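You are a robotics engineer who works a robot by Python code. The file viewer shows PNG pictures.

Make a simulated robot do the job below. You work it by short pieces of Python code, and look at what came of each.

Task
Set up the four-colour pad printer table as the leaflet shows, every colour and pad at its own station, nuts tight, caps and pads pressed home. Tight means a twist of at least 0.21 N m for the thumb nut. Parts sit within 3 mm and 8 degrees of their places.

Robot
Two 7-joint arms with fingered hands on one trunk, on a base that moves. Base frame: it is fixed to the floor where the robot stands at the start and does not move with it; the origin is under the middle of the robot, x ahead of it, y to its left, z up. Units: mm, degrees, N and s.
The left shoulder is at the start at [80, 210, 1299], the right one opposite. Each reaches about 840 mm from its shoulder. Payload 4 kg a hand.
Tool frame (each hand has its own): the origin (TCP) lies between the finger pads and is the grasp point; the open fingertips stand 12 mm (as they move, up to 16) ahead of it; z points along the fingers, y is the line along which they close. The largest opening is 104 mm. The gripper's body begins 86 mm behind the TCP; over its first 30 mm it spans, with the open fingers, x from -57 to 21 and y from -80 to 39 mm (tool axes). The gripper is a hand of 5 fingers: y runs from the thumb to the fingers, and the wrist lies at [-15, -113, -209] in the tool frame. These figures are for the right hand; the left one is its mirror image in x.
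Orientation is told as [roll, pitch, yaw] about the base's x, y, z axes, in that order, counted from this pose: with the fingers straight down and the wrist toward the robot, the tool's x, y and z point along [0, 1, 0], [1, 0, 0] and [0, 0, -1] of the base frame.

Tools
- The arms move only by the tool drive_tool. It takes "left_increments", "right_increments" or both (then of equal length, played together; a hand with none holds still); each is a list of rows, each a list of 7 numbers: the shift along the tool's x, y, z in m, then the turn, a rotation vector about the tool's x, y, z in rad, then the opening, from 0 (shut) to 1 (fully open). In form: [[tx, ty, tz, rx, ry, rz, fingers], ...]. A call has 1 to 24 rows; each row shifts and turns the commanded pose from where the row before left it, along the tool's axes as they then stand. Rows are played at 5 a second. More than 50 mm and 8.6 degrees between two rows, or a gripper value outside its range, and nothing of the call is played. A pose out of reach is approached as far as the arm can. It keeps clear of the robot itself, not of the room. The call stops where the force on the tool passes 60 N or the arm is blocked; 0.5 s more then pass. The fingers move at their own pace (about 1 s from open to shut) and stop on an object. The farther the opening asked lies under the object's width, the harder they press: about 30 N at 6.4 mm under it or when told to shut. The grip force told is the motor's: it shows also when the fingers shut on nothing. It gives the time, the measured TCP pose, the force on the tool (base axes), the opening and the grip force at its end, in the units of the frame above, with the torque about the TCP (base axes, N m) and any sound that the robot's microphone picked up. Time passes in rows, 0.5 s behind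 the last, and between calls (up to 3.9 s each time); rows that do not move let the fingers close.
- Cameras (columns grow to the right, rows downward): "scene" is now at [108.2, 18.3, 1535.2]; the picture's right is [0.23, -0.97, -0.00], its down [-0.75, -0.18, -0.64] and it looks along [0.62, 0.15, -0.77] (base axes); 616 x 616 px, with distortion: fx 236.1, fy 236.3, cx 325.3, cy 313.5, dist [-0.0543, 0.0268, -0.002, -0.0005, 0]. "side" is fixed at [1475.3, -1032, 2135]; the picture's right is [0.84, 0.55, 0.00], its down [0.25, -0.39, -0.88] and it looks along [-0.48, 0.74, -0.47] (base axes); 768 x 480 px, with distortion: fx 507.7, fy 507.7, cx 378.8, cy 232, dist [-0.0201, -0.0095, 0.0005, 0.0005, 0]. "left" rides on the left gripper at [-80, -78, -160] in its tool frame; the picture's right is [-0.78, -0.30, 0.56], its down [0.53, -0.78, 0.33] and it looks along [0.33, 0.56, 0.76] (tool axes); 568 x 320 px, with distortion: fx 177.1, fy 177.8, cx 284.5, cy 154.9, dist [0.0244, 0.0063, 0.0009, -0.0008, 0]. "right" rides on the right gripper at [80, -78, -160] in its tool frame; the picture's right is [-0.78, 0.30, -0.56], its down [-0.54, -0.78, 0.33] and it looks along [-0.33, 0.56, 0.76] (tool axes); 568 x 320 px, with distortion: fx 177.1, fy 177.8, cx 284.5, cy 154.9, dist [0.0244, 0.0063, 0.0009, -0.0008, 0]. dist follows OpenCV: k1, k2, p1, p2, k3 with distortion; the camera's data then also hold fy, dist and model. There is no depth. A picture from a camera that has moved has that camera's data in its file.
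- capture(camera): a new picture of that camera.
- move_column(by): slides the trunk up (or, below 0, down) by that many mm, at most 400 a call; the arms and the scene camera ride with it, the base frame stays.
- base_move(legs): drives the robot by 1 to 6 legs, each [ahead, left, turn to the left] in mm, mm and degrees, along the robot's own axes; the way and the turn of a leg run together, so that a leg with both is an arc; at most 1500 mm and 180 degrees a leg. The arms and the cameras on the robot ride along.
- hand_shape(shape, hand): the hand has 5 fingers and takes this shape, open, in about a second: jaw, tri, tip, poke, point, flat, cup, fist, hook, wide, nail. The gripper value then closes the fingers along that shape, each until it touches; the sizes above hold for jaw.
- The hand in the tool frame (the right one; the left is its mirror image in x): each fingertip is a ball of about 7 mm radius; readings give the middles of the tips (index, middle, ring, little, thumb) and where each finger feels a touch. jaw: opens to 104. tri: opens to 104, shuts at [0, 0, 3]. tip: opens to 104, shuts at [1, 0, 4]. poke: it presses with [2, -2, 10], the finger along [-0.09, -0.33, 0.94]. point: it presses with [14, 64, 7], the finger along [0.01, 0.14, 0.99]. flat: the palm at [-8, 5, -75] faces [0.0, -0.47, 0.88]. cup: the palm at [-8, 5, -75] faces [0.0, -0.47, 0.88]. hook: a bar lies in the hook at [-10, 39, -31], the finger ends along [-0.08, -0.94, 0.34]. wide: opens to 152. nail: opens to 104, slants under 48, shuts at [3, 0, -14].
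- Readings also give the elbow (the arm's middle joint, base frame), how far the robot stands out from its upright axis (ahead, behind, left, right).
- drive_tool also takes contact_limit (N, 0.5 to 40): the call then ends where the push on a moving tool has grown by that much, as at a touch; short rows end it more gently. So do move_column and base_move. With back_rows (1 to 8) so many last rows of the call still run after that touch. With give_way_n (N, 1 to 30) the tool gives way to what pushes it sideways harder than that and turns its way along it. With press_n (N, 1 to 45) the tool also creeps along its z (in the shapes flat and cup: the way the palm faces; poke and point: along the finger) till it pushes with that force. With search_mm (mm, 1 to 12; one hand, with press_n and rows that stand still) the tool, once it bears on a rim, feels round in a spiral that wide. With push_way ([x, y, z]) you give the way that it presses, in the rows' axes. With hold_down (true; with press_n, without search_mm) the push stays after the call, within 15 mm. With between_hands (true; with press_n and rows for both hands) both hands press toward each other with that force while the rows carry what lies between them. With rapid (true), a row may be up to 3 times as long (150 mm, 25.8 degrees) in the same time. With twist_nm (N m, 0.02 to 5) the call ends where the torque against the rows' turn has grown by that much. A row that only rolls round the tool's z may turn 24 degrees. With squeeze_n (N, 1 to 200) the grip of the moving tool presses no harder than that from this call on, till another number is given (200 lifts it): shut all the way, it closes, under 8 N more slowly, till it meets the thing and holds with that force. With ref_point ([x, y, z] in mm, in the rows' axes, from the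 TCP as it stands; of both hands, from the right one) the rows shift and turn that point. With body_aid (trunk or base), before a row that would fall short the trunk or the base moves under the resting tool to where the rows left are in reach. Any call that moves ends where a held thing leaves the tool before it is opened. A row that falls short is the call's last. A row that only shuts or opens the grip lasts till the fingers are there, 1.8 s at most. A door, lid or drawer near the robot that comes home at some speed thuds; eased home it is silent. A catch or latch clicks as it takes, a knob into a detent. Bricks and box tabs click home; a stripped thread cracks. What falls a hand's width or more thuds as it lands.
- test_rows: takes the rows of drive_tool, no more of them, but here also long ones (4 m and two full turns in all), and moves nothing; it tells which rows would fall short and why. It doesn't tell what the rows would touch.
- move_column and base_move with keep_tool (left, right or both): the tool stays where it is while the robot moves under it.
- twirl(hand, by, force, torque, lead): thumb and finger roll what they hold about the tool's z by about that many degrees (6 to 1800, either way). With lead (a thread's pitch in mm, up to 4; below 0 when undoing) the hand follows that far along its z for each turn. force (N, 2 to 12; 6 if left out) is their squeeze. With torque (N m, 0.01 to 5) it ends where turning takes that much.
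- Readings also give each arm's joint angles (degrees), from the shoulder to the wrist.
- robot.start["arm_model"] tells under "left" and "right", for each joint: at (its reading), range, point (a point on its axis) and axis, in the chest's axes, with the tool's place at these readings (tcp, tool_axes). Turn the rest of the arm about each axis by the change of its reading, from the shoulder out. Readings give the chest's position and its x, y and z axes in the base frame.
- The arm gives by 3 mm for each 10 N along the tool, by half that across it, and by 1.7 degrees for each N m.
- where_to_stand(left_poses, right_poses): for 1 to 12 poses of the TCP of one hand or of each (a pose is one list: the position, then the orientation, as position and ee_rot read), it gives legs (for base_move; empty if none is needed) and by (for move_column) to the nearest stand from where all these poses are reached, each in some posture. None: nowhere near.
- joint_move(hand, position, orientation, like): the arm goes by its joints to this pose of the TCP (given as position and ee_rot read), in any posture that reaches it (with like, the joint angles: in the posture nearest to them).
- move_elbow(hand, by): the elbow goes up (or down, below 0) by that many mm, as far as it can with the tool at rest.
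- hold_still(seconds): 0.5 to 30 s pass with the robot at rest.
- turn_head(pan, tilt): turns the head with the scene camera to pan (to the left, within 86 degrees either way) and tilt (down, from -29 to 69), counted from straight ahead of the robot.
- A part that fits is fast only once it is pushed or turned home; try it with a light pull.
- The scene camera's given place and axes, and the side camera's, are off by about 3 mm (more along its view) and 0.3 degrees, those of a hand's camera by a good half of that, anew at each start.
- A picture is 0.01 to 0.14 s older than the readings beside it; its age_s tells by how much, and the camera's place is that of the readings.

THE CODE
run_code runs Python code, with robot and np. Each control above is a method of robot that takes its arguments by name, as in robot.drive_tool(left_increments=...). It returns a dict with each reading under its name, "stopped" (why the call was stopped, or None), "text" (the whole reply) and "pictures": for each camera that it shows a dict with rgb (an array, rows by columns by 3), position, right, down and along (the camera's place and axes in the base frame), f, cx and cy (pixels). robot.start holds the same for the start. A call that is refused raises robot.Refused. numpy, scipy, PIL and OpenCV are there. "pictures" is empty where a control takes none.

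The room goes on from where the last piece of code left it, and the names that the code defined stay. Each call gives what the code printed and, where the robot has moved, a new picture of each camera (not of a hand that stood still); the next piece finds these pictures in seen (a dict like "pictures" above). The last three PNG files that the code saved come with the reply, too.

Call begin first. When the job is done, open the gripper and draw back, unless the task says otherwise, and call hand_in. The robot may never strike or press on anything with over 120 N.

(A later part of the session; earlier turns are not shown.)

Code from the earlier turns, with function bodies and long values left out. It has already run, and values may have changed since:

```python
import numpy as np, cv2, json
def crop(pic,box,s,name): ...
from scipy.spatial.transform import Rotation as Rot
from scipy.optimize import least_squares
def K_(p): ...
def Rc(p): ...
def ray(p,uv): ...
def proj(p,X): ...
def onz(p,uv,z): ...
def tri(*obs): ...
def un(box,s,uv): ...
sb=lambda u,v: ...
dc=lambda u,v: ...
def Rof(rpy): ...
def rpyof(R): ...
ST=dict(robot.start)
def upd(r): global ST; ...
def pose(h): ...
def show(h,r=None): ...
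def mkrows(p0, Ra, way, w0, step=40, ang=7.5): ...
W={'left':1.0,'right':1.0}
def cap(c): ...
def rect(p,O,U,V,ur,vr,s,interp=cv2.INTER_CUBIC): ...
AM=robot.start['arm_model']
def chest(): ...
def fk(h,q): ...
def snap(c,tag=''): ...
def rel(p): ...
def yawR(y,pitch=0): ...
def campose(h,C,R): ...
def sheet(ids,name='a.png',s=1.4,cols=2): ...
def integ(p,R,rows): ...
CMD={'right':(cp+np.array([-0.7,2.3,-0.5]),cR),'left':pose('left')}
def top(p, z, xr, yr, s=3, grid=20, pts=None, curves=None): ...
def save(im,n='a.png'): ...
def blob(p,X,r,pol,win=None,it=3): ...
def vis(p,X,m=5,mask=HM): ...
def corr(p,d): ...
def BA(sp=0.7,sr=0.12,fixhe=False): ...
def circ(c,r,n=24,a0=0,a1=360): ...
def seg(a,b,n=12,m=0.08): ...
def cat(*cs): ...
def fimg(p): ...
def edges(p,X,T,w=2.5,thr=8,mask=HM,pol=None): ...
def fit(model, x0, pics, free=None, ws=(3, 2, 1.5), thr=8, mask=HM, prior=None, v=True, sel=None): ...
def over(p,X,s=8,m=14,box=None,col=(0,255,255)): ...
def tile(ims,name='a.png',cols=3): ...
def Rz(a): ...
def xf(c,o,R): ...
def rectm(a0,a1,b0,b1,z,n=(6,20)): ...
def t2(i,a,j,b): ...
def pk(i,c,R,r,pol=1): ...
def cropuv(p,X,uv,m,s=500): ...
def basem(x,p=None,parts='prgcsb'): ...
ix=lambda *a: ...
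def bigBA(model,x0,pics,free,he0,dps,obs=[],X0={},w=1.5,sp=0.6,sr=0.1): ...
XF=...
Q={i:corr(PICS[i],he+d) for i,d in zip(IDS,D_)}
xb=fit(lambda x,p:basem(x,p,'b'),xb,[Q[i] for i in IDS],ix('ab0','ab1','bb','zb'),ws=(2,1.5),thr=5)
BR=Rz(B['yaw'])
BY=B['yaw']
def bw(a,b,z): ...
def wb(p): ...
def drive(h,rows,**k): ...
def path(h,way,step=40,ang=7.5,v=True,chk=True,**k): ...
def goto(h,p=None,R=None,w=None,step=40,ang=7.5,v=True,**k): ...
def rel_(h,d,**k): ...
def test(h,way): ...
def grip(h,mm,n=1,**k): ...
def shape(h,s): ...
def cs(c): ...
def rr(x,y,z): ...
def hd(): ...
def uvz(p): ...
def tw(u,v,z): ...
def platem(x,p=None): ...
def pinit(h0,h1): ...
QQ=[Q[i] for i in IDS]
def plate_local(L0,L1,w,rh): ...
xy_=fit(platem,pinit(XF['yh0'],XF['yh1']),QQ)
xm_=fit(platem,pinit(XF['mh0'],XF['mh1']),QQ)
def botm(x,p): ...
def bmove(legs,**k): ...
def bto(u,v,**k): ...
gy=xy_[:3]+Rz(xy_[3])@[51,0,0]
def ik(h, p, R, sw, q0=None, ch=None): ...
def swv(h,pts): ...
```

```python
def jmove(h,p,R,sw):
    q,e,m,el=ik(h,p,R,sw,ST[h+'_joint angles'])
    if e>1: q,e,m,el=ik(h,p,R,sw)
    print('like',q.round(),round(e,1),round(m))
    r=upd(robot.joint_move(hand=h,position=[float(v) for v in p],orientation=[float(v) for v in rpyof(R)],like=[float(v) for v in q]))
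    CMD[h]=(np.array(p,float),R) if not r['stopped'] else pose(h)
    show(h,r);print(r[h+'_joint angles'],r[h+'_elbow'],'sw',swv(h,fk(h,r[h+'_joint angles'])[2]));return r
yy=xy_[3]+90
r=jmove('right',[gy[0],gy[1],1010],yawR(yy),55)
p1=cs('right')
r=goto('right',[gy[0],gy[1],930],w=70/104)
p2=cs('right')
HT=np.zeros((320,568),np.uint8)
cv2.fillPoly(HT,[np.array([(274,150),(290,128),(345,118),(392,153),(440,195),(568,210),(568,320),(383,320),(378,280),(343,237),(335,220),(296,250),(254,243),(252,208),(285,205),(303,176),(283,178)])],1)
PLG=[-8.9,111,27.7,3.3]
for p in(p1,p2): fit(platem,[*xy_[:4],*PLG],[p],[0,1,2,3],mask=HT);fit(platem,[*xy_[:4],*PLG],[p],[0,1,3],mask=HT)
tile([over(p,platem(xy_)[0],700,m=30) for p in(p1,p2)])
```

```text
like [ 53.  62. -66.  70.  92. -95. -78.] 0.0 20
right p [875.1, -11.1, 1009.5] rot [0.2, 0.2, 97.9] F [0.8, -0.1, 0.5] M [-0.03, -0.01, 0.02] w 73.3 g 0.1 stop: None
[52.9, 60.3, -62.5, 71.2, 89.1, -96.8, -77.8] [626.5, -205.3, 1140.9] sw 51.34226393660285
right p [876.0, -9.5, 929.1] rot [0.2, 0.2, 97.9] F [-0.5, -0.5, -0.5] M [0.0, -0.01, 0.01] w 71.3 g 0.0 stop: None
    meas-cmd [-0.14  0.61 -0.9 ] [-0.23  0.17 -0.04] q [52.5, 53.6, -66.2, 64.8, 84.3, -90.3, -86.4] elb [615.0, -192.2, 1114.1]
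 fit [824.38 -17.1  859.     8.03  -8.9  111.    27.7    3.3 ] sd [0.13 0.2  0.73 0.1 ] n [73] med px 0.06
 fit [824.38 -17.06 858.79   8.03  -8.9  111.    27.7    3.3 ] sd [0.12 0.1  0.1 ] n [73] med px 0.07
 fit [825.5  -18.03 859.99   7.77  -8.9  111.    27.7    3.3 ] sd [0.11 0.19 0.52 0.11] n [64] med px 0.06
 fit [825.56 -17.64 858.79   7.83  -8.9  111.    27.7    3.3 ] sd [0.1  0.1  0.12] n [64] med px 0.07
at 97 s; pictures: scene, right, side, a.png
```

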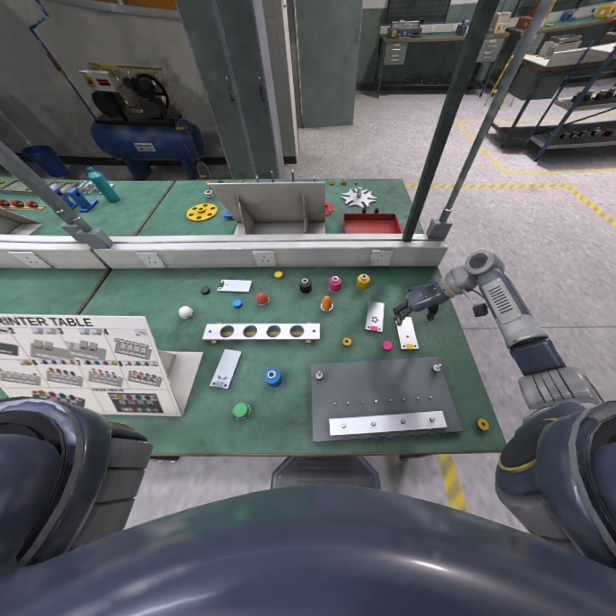

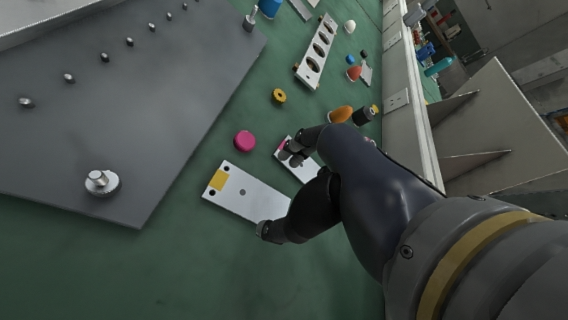

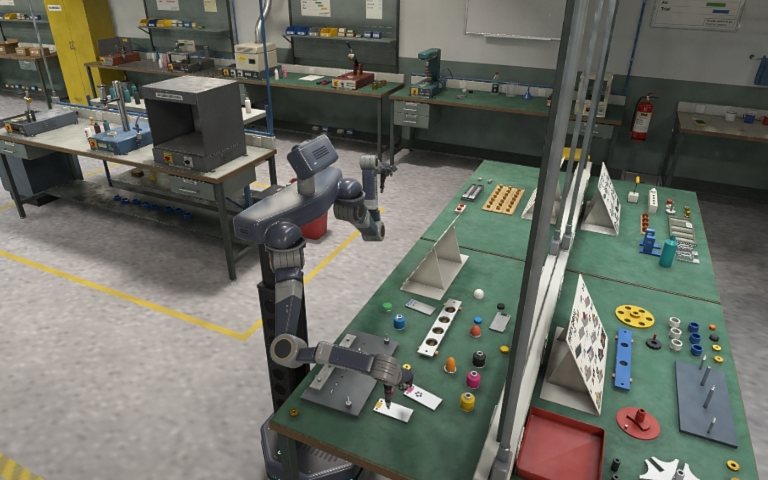

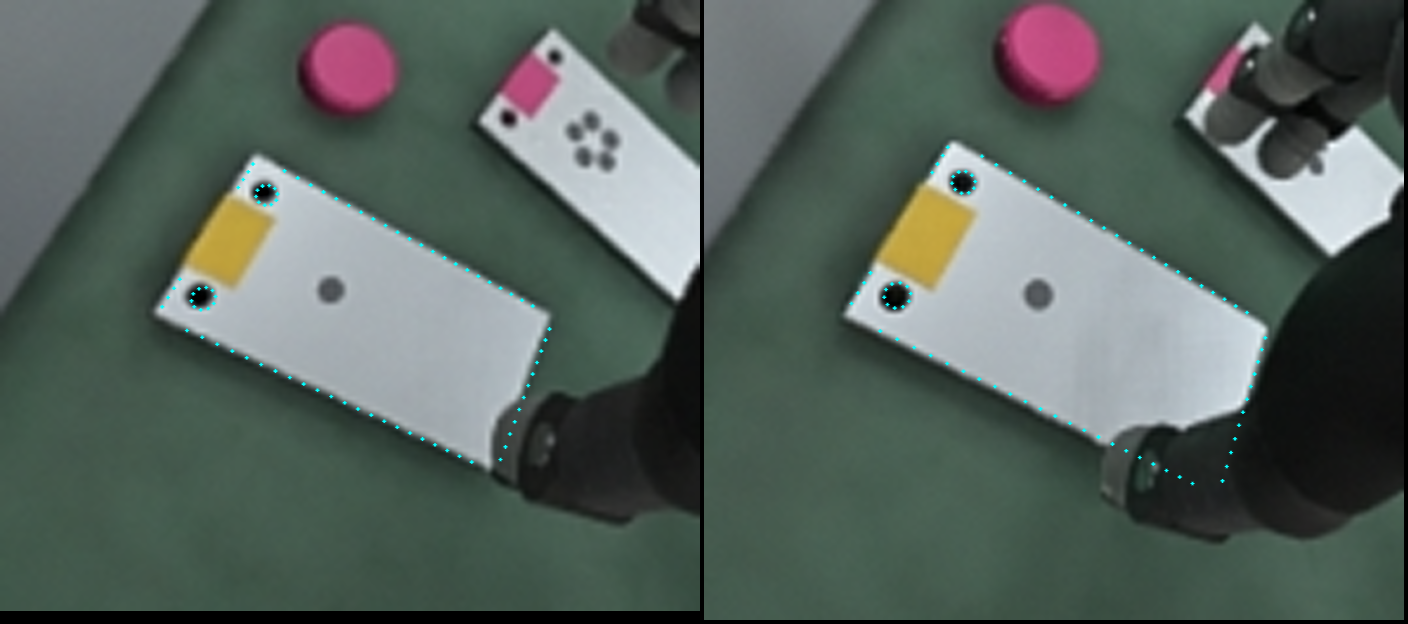

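```python
gy=xy_[:3]+Rz(xy_[3])@[44,0,0]
r=goto('right',[gy[0],gy[1],874],w=70/104)
p3=cs('right')
r=goto('right',[gy[0],gy[1],856],step=1.5,contact_limit=3)
print(r['text'])
p4=cs('right')
tile([over(p,platem(xy_)[0],700,m=30) for p in(p3,p4)])
```

```text
right p [868.4, -11.0, 871.4] rot [0.2, 0.2, 97.8] F [-0.4, -0.1, 0.1] M [-0.01, 0.01, -0.01] w 71.3 g 0.1 stop: None
    meas-cmd [-0.81  0.07 -2.6 ] [-0.23  0.17 -0.14] q [52.3, 48.6, -67.5, 59.6, 81.0, -86.0, -92.9] elb [603.2, -178.5, 1094.4]
right p [869.0, -11.3, 861.4] rot [0.0, 0.0, 97.9] F [0.4, 0.8, 3.3] M [0.09, -0.02, -0.03] w 71.3 g 0.1 stop: stopped in row 11 (right hand): the force on the tool changed by as much as was asked; the commanded pose now lies on the row's line, as far along as the tool got
    meas-cmd [0. 0. 0.] [0. 0. 0.] q [51.7, 48.6, -68.6, 57.5, 82.0, -84.3, -94.5] elb [603.2, -178.8, 1095.8]
time: 102.5
left_position: [290.6, 870.4, 1221.2]
left_ee_rot: [0.0, -20.0, 102.2]
left_force: [-0.2, 1.0, 0.0]
left_moment: [-0.03, 0.0, -0.01]
left_width: 96.4
left_grip_force: 0.0
left_shape: jaw
left_fingertips: [[-7.1, 59.4, 3.8], [11.1, 58.8, 4.2], [26.1, 60.4, -0.3], [43.9, 56.6, -18.2], [0.5, -58.5, 2.1]]
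left_joint angles: [91.8, 50.5, 11.3, 110.5, -1.3, -103.6, -9.8]
left_elbow: [376.1, 624.3, 1092.5]
right_position: [869.0, -11.3, 861.4]
right_ee_rot: [0.0, 0.0, 97.9]
right_force: [0.4, 0.8, 3.3]
right_moment: [0.09, -0.02, -0.03]
right_width: 71.3
right_grip_force: 0.1
right_shape: tri
right_fingertips: [[9.6, 41.2, 4.2], [-8.8, 42.5, 4.3], [-25.3, -7.1, -55.2], [-36.9, -7.6, -62.0], [0.1, -43.1, 3.5]]
right_touch: [-, [-12.7, 42.6, 12.1], -, -, -]
right_joint angles: [51.7, 48.6, -68.6, 57.5, 82.0, -84.3, -94.5]
right_elbow: [603.2, -178.8, 1095.8]
right joints allow a turn about the tool's z of: [200.0, -90.0]
trunk travel left (down, up): [-674.0, 166.0]
robot x, y, heading: [354.1, 184.9, 7.2]
stands out: [548.0, 270.0, 750.0, 465.0]
chest position: [356.0, 189.6, 1298.4]
chest axes: [[0.9921, 0.1255, -0.0014], [-0.1255, 0.9921, -0.0006], [0.0013, 0.0008, 1.0]]
head pan, tilt: [0.1, 55.0]
stopped in row 11 (right hand): the force on the tool changed by as much as was asked; the commanded pose now lies on the row's line, as far along as the tool got
at 103 s; pictures: scene, right, side, a.png
```

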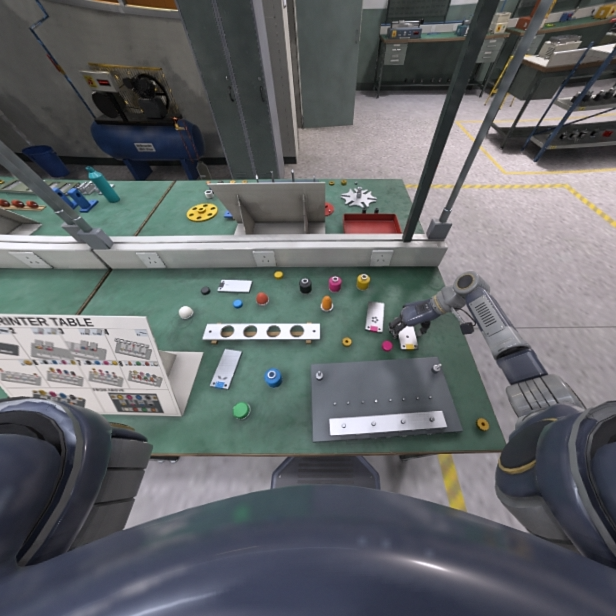

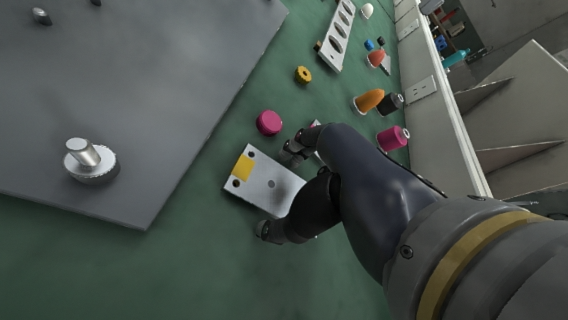

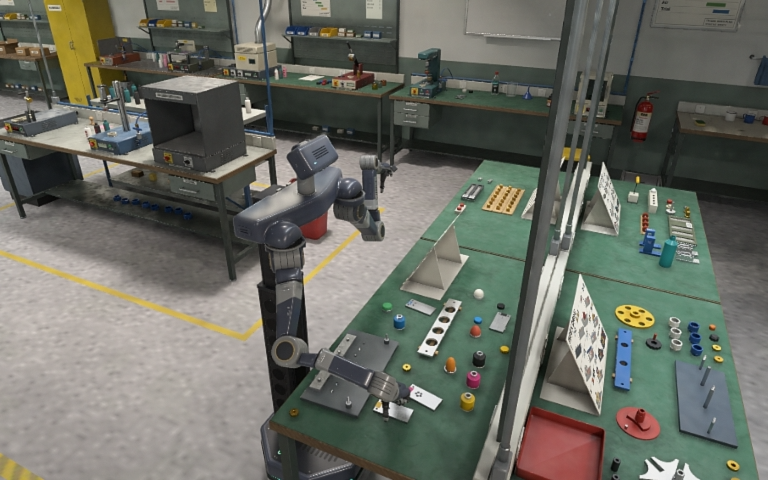

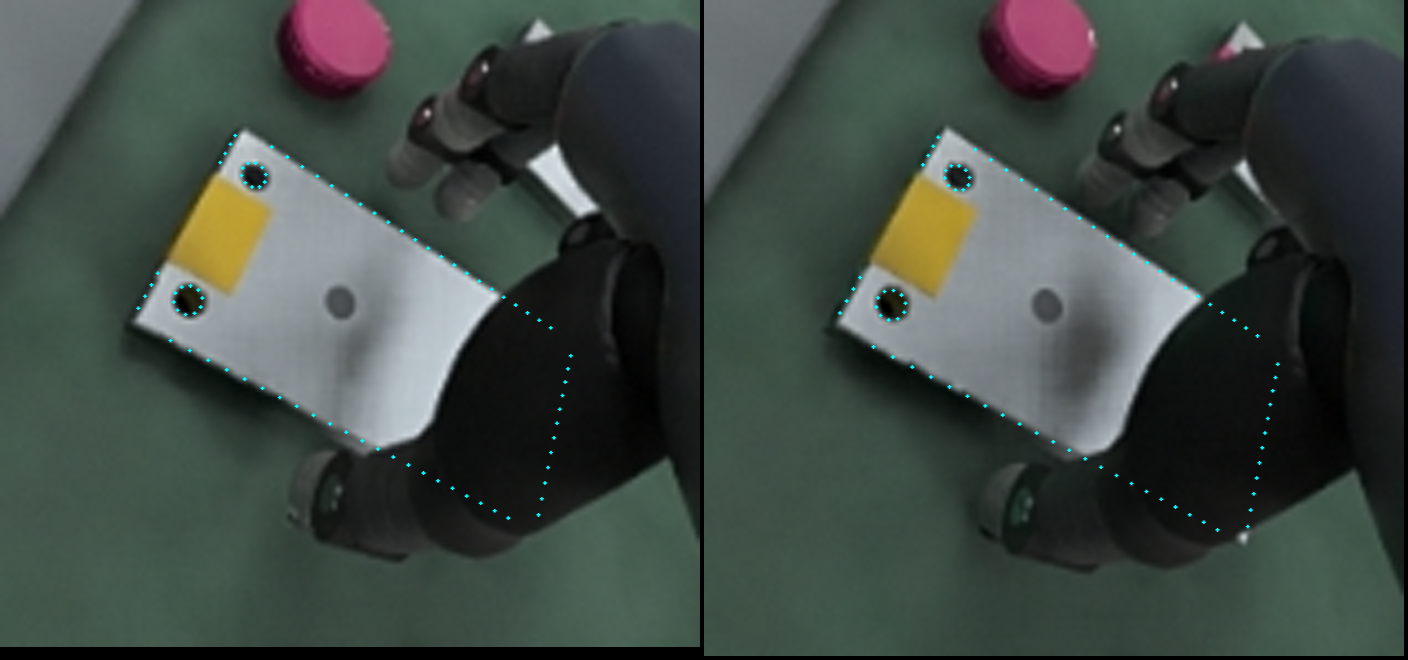

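```python
def drive(h,rows,**k):
    p0,Ra=CMD[h]
    r=upd(robot.drive_tool(**{h+'_increments':rows},**k)); W[h]=rows[-1][6]
    pm,Rm=pose(h)
    if any(a in k for a in('give_way_n','search_mm')): CMD[h]=(pm,Rm)
    elif 'press_n' in k and not r['stopped']:
        p1,R1=integ(p0,Ra,rows);z=R1[:,2];CMD[h]=(p1+z*((pm-p1)@z),R1)
    elif r['stopped']:
        best=None;p,R=p0,Ra
        for row in rows:
            for t in np.linspace(0,1,21):
                p1,R1=integ(p,R,[list(np.array(row[:6])*t)])
                e=np.linalg.norm(p1-pm)**2+(6*np.degrees(Rot.from_matrix(R1.T@Rm).magnitude()))**2
                if best is None or e<best[0]: best=(e,p1,R1)
            p,R=integ(p,R,[row])
        CMD[h]=(best[1],best[2]) if best[0]<30 and 'row\'s line' in r['stopped'] else (pm,Rm)
    else: CMD[h]=integ(p0,Ra,rows)
    return r
CMD['right']=(np.array([gy[0],gy[1],861.3]),yawR(yy))
r=rel_('right',[0,0,1.0])
r=grip('right',58,2)
r=grip('right',0,4,squeeze_n=20);print(r['right_width'],r['right_grip_force'],r['right_force'],r['right_fingertips'],r.get('right_touch'))
p5=cs('right')
r=rel_('right',[0,0,12],step=3);print(r['right_fingertips'],r.get('right_touch'))
r=upd(robot.hold_still(seconds=2));print(r['right_mean force'] if 'right_mean force' in r else r['right_force'],r['right_moment'])
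p6=cs('right')
def plate6(x,p=None):
    X,T,pol=plate_local(*PLG);R=Rot.from_euler('xyz',[x[4],x[5],x[3]],degrees=True).as_matrix()
    X,T=xf((X,T),x[:3],R);return X,T,pol
x5=fit(plate6,[*xy_[:4],0,0],[p5],[0,1,3],mask=HT)
x6=fit(plate6,x5+[0,0,12,0,0,0],[p6],mask=HT,prior=[3,3,1,3,1,3])
tile([over(p,plate6(x)[0],700,m=30) for p,x in((p5,x5),(p6,x6))])
```

```text
right p [870.1, -11.8, 862.3] rot [0.1, 0.1, 97.9] F [-0.5, 0.4, -0.2] M [0.02, 0.02, -0.02] w 71.7 g 0.1 stop: None
    meas-cmd [ 0.89 -0.73  0.  ] [-0.11  0.09 -0.04] q [51.8, 48.7, -68.6, 57.6, 81.9, -84.4, -94.4] elb [603.2, -178.8, 1095.8]
47.3 19.7 [0.9, 0.9, 0.1] [[8.7, 32.4, 3.7], [-8.7, 32.8, 4.2], [-25.3, -6.8, -62.6], [-36.4, -7.1, -69.8], [0.2, -32.0, 3.3]] [[8.5, 28.2, 4.8], [-8.0, 28.1, 4.4], None, None, [0.2, -27.6, 3.0]]
right p [869.5, -12.4, 874.9] rot [0.1, 0.2, 97.8] F [0.5, 0.4, -4.8] M [0.0, -0.01, 0.01] w 46.8 g 19.9 stop: None
    meas-cmd [ 0.29 -1.33  0.6 ] [-0.21  0.07 -0.14] q [52.4, 49.2, -68.3, 59.7, 81.8, -85.7, -92.6] elb [605.4, -182.0, 1097.1]
[[8.7, 32.4, 3.7], [-8.8, 33.7, 4.4], [-25.0, -4.7, -65.0], [-37.1, -4.2, -70.7], [0.4, -32.5, 3.4]] [[9.0, 28.7, 4.5], [-9.0, 27.8, 3.7], None, None, [-0.4, -27.7, 2.6]]
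[0.14, -0.01, -5.4] [-0.01, 0.0, 0.0]
 fit [824.63 -17.35 858.79   7.95   0.     0.  ] sd [0.08 0.1  0.19] n [43] med px 0.10
 fit [826.38 -17.49 871.74   8.25   1.39   3.67] sd [0.2  0.71 1.55 0.38 1.27 0.89] n [43] med px 0.08
at 112 s; pictures: scene, right, side, a.png
```

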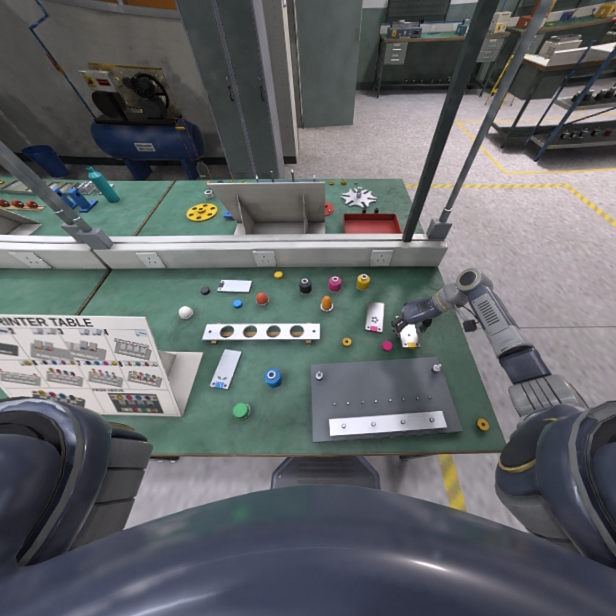

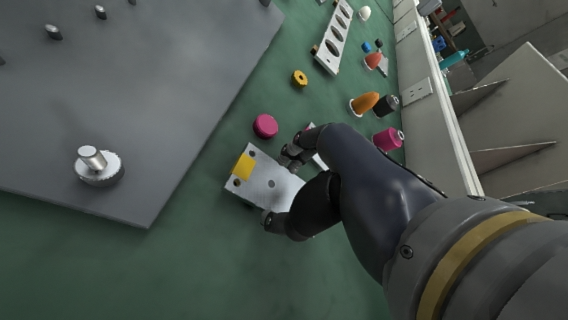

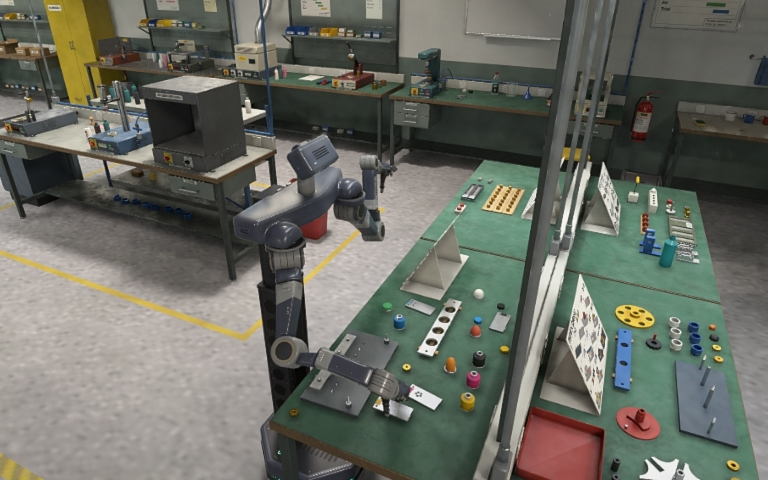

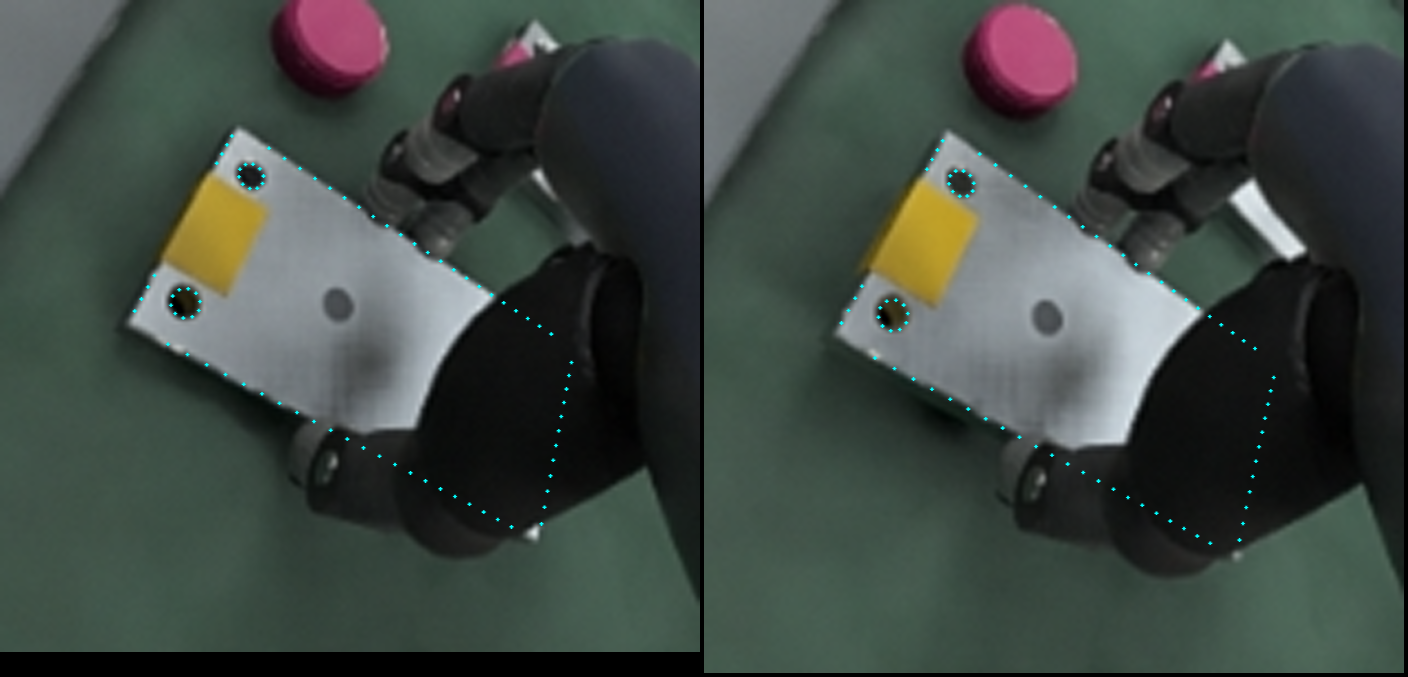

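```python
r=upd(robot.hold_still(seconds=3));print(r['right_force'],r['right_moment'],r['right_fingertips'],r['right_touch'])
p7=cs('right')
x7=fit(plate6,x6,[p7],mask=HT,prior=[3,3,3,3,2,10])
r=goto('right',[gy[0],gy[1],862.3],step=2)
r=grip('right',68,4)
r=rel_('right',[0,0,3])
p8=cs('right');x8=fit(plate6,x5,[p8],[0,1,3],mask=HT)
tile([over(p,plate6(x)[0],600,box=(210,130,340,250)) for p,x in((p6,x6),(p7,x7),(p8,x8))])
```

```text
[-0.5, -1.1, -6.2] [-0.02, 0.05, -0.05] [[8.7, 32.4, 3.7], [-8.8, 33.7, 4.4], [-25.0, -4.7, -65.0], [-37.1, -4.2, -70.7], [0.4, -32.5, 3.4]] [[8.1, 27.8, 4.2], [-9.0, 28.0, 4.2], None, None, [-0.6, -27.8, 2.4]]
 fit [826.32 -17.78 872.41   8.24   1.06   3.83] sd [0.19 0.65 1.45 0.36 1.18 0.79] n [43] med px 0.07
right p [869.4, -11.7, 863.2] rot [0.1, 0.2, 97.9] F [-0.5, -0.1, -3.7] M [0.01, 0.01, 0.02] w 46.8 g 19.9 stop: None
    meas-cmd [ 0.19 -0.63  0.9 ] [-0.21  0.07 -0.04] q [51.9, 48.4, -68.3, 58.0, 81.4, -84.7, -94.2] elb [603.1, -176.1, 1094.1]
right p [869.0, -11.8, 866.3] rot [0.1, 0.2, 97.8] F [-0.5, -1.4, 0.3] M [0.0, 0.0, 0.05] w 69.7 g 0.0 stop: None
    meas-cmd [-0.21 -0.73  1.  ] [-0.21  0.07 -0.14] q [52.1, 48.5, -68.1, 58.5, 81.3, -85.0, -93.7] elb [602.6, -179.0, 1094.8]
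 fit [824.2  -17.36 858.79   8.1    0.     0.  ] sd [0.09 0.1  0.19] n [44] med px 0.13
at 122 s; pictures: scene, right, side, a.png
```

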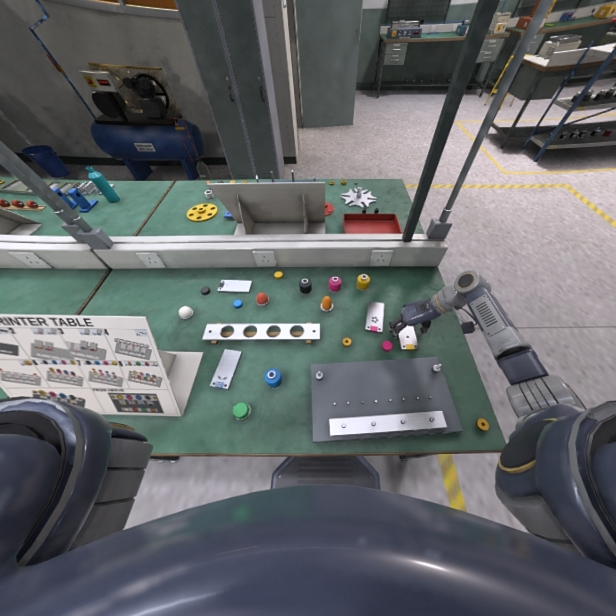

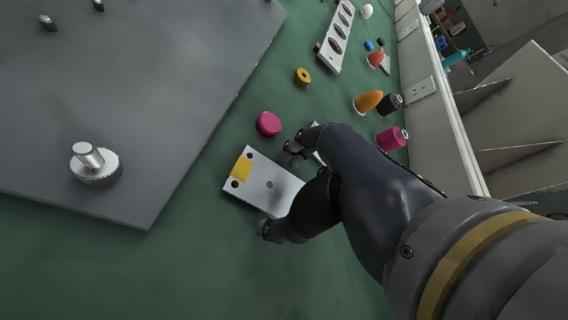

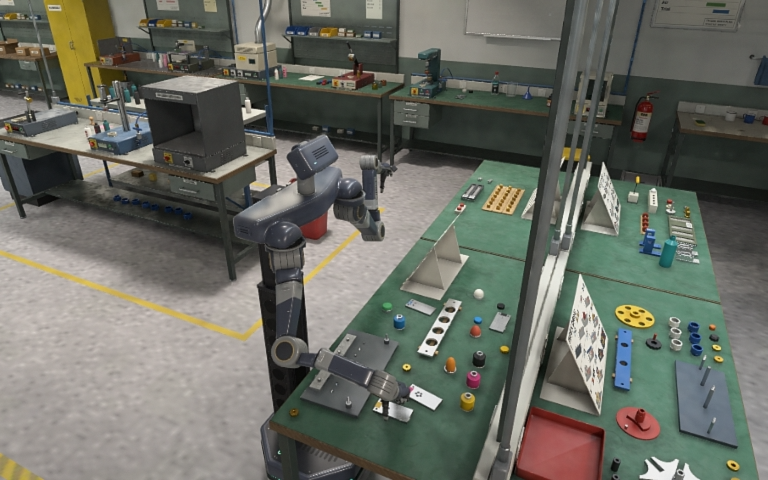

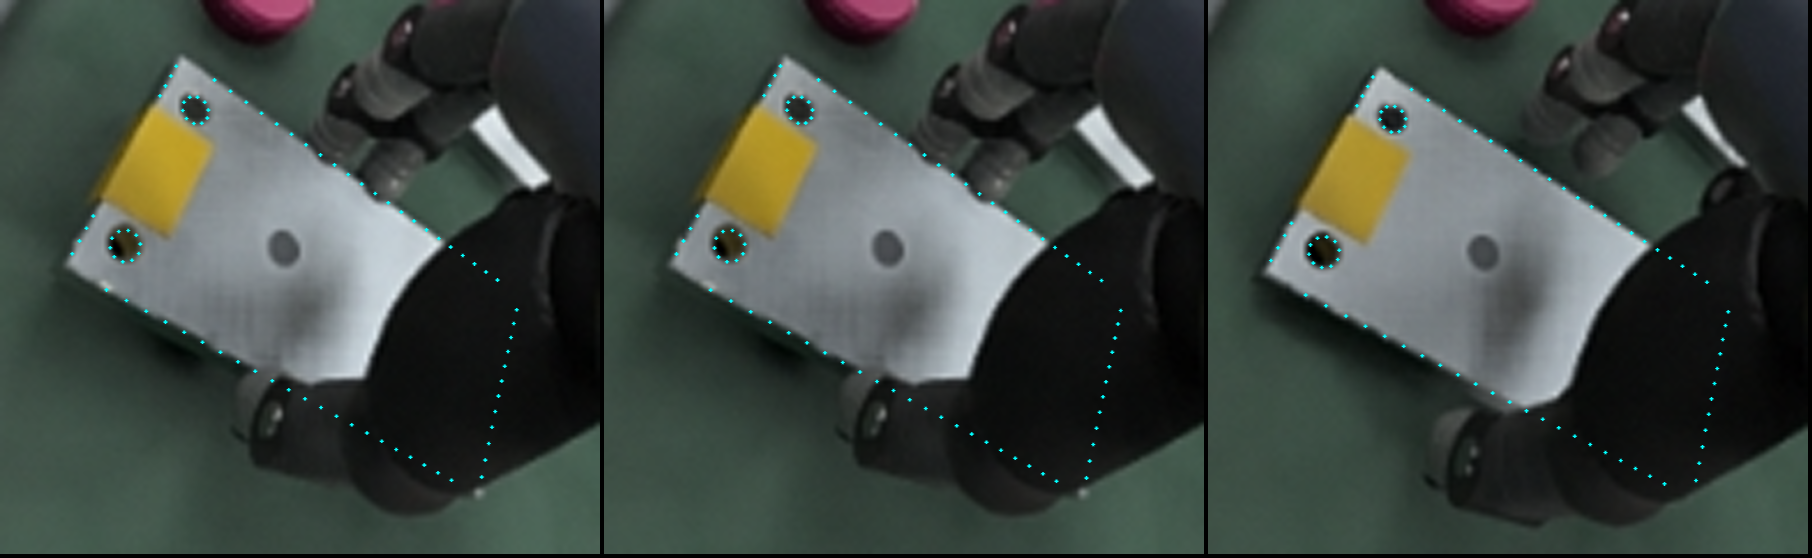

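```python
def camT(p): return p['position'],Rc(p).T
def carry(pa,pb,o,R):
    # pose (o,R) seen in picture pa, fixed to the camera -> its pose in picture pb
    ca,Ra=camT(pa);cb,Rb=camT(pb);M=Rb@Ra.T
    return cb+M@(o-ca),M@R
def eul(R): e=Rot.from_matrix(R).as_euler('xyz',degrees=True);return [e[2],e[0],e[1]]
def Reul(x): return Rot.from_euler('xyz',[x[4],x[5],x[3]],degrees=True).as_matrix()
def polymask(p,X,d=3,base=None):
    m=np.zeros((320,568),np.uint8) if base is None else base.copy()
    h=cv2.convexHull(np.round(proj(p,X)).astype(np.int32));t=np.zeros_like(m);cv2.fillPoly(t,[h],1)
    return m|cv2.dilate(t,np.ones((2*d+1,2*d+1),np.uint8))
def loc(p,mask,model=None,sp=0.8,sr=0.12,ws=(2.5,1.5,1.5),v=True):
    M=model if model is not None else basem(xb,None,'prgcs')
    d=np.zeros(6)
    for w in ws:
        ok,e,n=edges(corr(p,d),M[0],M[1],w,8,mask,M[2])
        def res(z):
            r=((proj(corr(p,z),M[0])-e)*n).sum(1)[ok]/0.3
            return np.r_[np.sign(r)*np.sqrt(np.log1p(r*r)),z/np.array([sp]*3+[sr]*3)]
        s=least_squares(res,d);d=s.x
    if v: print(' loc',d,'n',ok.sum(),'med %.2f'%(np.median(np.abs(s.fun[:-6]))*.3))
    return corr(p,d)
GA=52.
gy=xy_[:3]+Rz(xy_[3])@[GA-0.7,0,0]
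r=goto('right',[gy[0],gy[1],865]);r=goto('right',[gy[0],gy[1],861.3],step=2)
r=grip('right',58,2)
r=grip('right',0,4,squeeze_n=25);print(r['right_width'],r['right_grip_force'],r['right_force'],r['right_fingertips'],r.get('right_touch'))
p5=cs('right');x5=fit(plate6,[*x8[:2],859,x8[3],0,0],[p5],[0,1,3],mask=HT)
r=rel_('right',[0,0,15],step=3);print(r['right_fingertips'],r.get('right_touch'))
def heldfit(pa,xa,pb,mask=HT):
    o,R=carry(pa,pb,xa[:3],Reul(xa));g=np.array([GA,0,-2.])
    def tox(z):
        R2=Reul([0,0,0,*z[3:6]]);return np.r_[z[:3]-R2@g,z[3:6]]
    z=fit(lambda z,p:plate6(tox(z)),np.r_[o+R@g,eul(R)],[pb],mask=mask,prior=[1,.7,.3,2,.4,3],v=False)
    print(' held change',z-np.r_[o+R@g,eul(R)]);return tox(z)
p6=cs('right');x6=heldfit(p5,x5,p6);print(x6)
tile([over(p,plate6(x)[0],600,box=(210,130,340,250)) for p,x in((p5,x5),(p6,x6))])
```

```text
right p [876.5, -11.3, 864.6] rot [0.1, 0.2, 97.8] F [-0.2, -0.3, -0.3] M [0.0, 0.02, -0.01] w 69.7 g 0.0 stop: None
    meas-cmd [ 0.06 -1.24 -0.4 ] [-0.21  0.07 -0.14] q [50.2, 49.3, -67.4, 56.1, 81.8, -84.7, -94.5] elb [608.6, -175.3, 1097.0]
right p [876.7, -10.0, 861.8] rot [0.0, 0.1, 97.8] F [0.3, 0.1, 1.5] M [0.07, -0.02, -0.02] w 69.1 g 0.0 stop: None
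    meas-cmd [0.26 0.06 0.5 ] [-0.1  -0.01 -0.14] q [50.0, 49.0, -67.3, 55.7, 81.8, -84.3, -94.9] elb [612.6, -173.4, 1094.2]
46.0 25.1 [0.4, -0.2, 3.3] [[7.9, 32.2, 4.1], [-9.1, 32.5, 2.5], [-25.1, -4.7, -65.7], [-36.8, -6.2, -70.1], [-0.2, -32.4, 3.1]] [[9.0, 29.3, 4.7], [-9.6, 28.2, 2.9], None, None, [-0.2, -28.1, 3.4]]
 fit [824.74 -17.46 859.     7.97   0.     0.  ] sd [0.08 0.1  0.2 ] n [45] med px 0.13
right p [874.7, -11.5, 877.2] rot [0.0, 0.2, 97.8] F [0.1, 0.2, -5.8] M [0.03, -0.01, 0.0] w 45.5 g 25.0 stop: None
    meas-cmd [-1.74 -1.44  0.9 ] [-0.2  -0.03 -0.14] q [51.0, 49.6, -66.9, 58.3, 81.6, -85.9, -92.9] elb [609.3, -177.9, 1098.2]
[[7.9, 32.2, 4.1], [-8.0, 32.4, 2.5], [-25.1, -4.7, -65.7], [-36.8, -6.2, -70.1], [-0.2, -32.4, 3.1]] [[7.2, 28.1, 4.8], [-7.3, 28.1, 2.9], None, None, [0.0, -28.4, 3.1]]
 held change [-0.09 -0.3   0.01  0.15  0.11  0.44]
[824.85 -18.07 873.12   8.09   0.07   0.29]
at 131 s; pictures: scene, right, side, a.png
```

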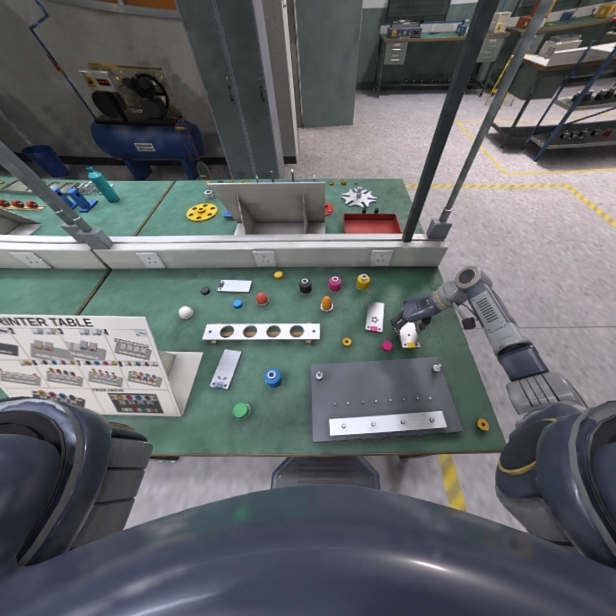

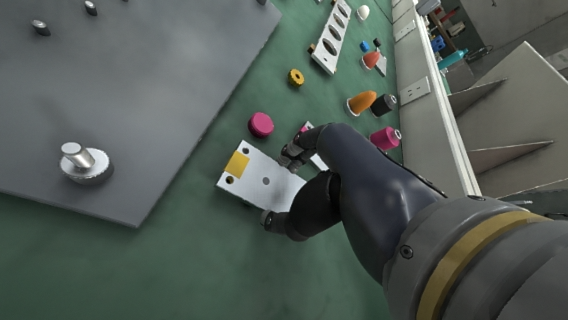

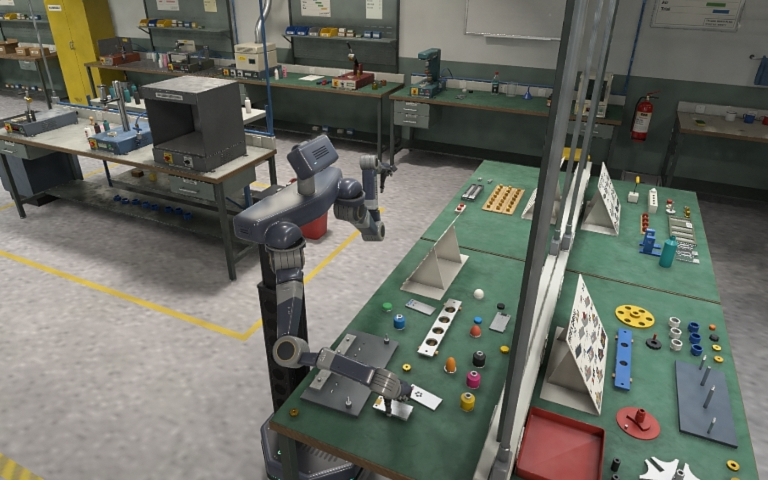

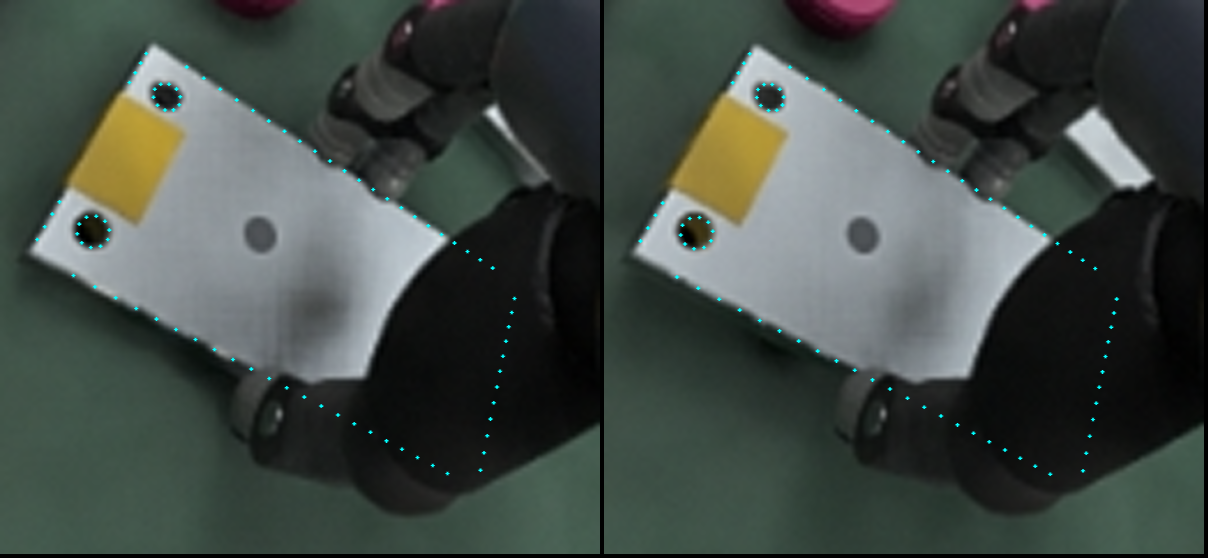

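```python
def place_cmd(h,o,R,ot,Rt,level=False):
    # command that brings a held thing now at (o,R) to (ot,Rt)
    p,Ra=CMD[h];M=Rt@R.T
    if not level: M=Rz(np.degrees(np.arctan2(M[1,0],M[0,0])))
    return ot+M@(p-o),M@Ra
def platebox(x): 
    c=np.array([[a,b,z] for a in(-9,111) for b in(-28,28) for z in(0,-10)]);return c@Reul(x).T+x[:3]
def plate_obs(b,extra=[]):
    global pref,xref
    p=cs('right');x=heldfit(pref,xref,p)
    m=polymask(p,platebox(x),3,HT)
    for e in extra: m=polymask(p,e,2,m)
    q=loc(p,m);o,R=carry(p,q,x[:3],Reul(x));x=np.r_[o,eul(R)]
    print(' holes rel. pins (a,b,top z):',wb(o)-[0,b,0],'yaw %.2f roll %.2f pitch %.2f'%(x[3]-BY,x[4],x[5]))
    return q,x
pref,xref=p6,x6
pt,Rt=place_cmd('right',x6[:3],Reul(x6),bw(0,114,935),BR)
r=rel_('right',[0,0,62],step=15)
r=goto('right',pt,Rt,step=25)
r=rel_('right',[0,0,-30],step=15)
q1,x1=plate_obs(114)
tile([over(q1,np.vstack([plate6(x1)[0],basem(xb)[0]]),4,box=(60,0,360,320))])
```

```text
right p [876.0, -9.6, 937.5] rot [0.0, 0.2, 97.8] F [0.1, -0.8, -5.5] M [-0.01, -0.03, 0.04] w 45.3 g 25.4 stop: None
    meas-cmd [-0.44  0.46 -0.8 ] [-0.2  -0.03 -0.14] q [52.6, 53.7, -65.0, 65.9, 83.8, -91.5, -85.5] elb [615.6, -187.8, 1114.6]
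right p [672.4, 192.6, 937.4] rot [0.2, -0.1, 100.4] F [-0.9, -0.3, -4.5] M [0.03, 0.01, 0.02] w 45.3 g 24.8 stop: None
    meas-cmd [ 0.59  0.88 -0.78] [ 0.06  0.21 -0.17] q [59.8, 28.2, -90.8, 111.8, 58.3, -84.4, -48.2] elb [529.3, -132.9, 1033.7]
right p [672.4, 192.4, 907.2] rot [0.2, -0.2, 100.4] F [0.4, -0.5, -5.7] M [0.03, -0.01, 0.0] w 45.3 g 25.0 stop: None
    meas-cmd [ 0.59  0.68 -0.98] [ 0.16  0.23 -0.17] q [64.9, 26.0, -96.8, 108.2, 56.2, -80.8, -52.8] elb [513.3, -134.2, 1029.8]
 held change [ 0.   -0.02 -0.07 -0.09 -0.67 -0.03]
 loc [ 0.51 -0.19 -0.46  0.01  0.03  0.08] n 79 med 0.11
 holes rel. pins (a,b,top z): [  1.33   1.38 905.69] yaw -0.24 roll -0.33 pitch 0.46
at 138 s; pictures: scene, right, side, a.png
```

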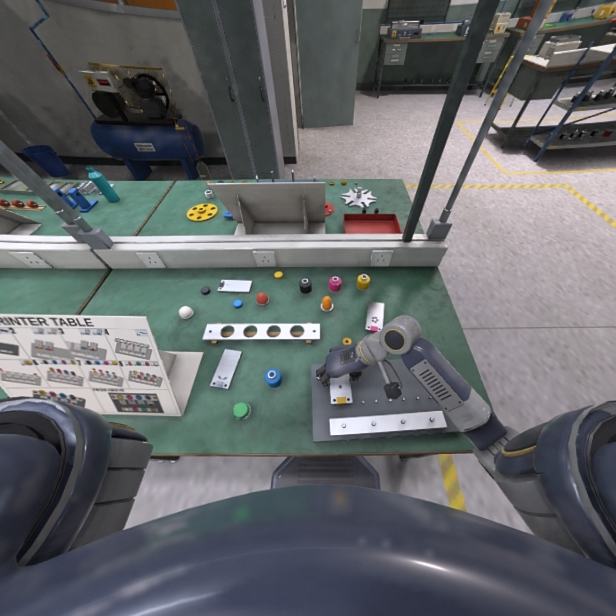

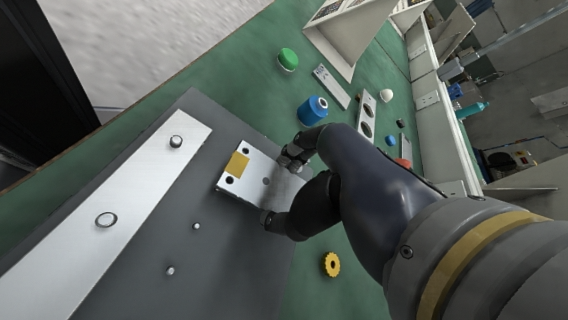

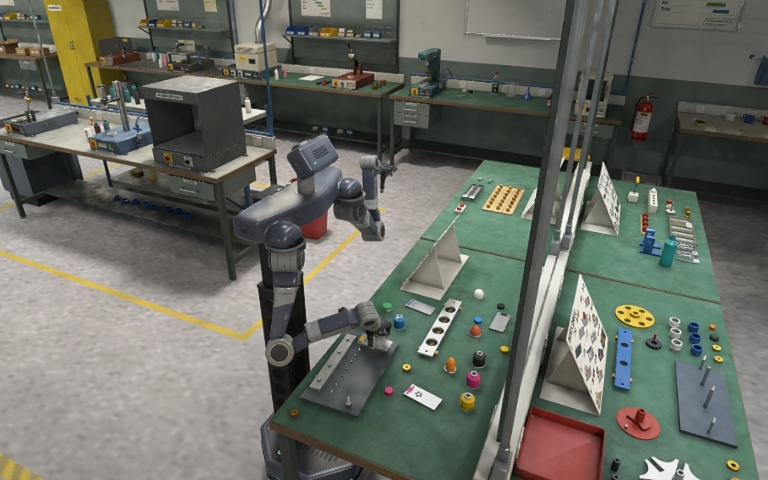

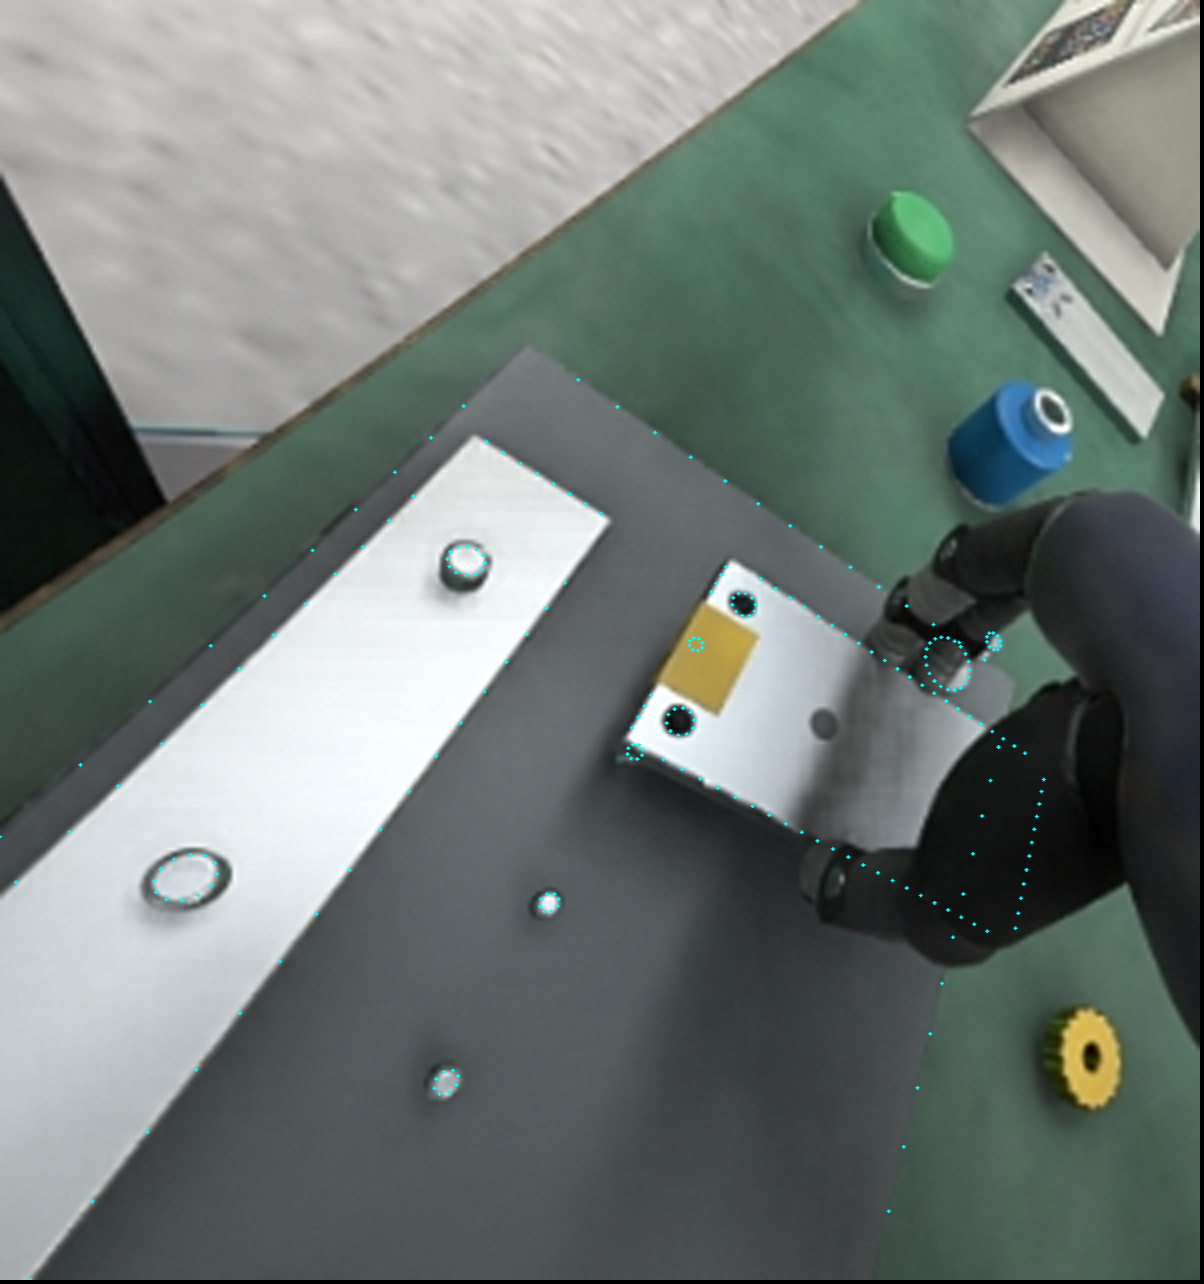

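```python
def plate_servo(b,z,x,extra=[],step=6):
    pt,Rt=place_cmd('right',x[:3],Reul(x),bw(0,b,z),BR)
    r=goto('right',pt,Rt,step=step);return plate_obs(b,extra)
q1,x1=plate_servo(114,886.5,x1)
q1,x1=plate_servo(114,885.5,x1)
tile([over(q1,np.vstack([plate6(x1)[0],basem(xb)[0]]),6,box=(120,100,320,290))])
```

```text
right p [672.0, 190.6, 888.2] rot [0.3, 0.1, 100.9] F [1.1, -0.2, -4.9] M [-0.03, -0.04, 0.01] w 45.3 g 24.9 stop: None
    meas-cmd [ 1.28  0.28 -0.79] [-0.15  0.28  0.09] q [67.3, 25.4, -100.1, 105.5, 55.8, -78.5, -55.8] elb [508.6, -131.1, 1028.4]
 held change [-0.06 -0.03 -0.05  0.06 -0.77 -0.64]
 loc [-0.81 -0.02  0.12 -0.01 -0.03  0.06] n 77 med 0.13
 holes rel. pins (a,b,top z): [  0.62  -0.47 885.85] yaw 0.46 roll -0.57 pitch 0.02
right p [670.9, 190.6, 889.1] rot [-0.1, 0.1, 100.4] F [1.0, 0.5, -5.6] M [0.01, 0.0, -0.01] w 45.3 g 25.4 stop: None
    meas-cmd [0.8  0.32 0.46] [-0.08 -0.12  0.05] q [68.6, 25.3, -101.3, 106.1, 55.2, -78.0, -55.4] elb [507.7, -134.1, 1028.4]
 held change [-0.12  0.02 -0.04  0.17 -1.02 -0.52]
 loc [ 0.38 -0.44 -0.63  0.02 -0.01  0.04] n 77 med 0.13
 holes rel. pins (a,b,top z): [ -0.09  -0.26 885.62] yaw 0.01 roll -0.89 pitch -0.20
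at 143 s; pictures: scene, right, side, a.png
```

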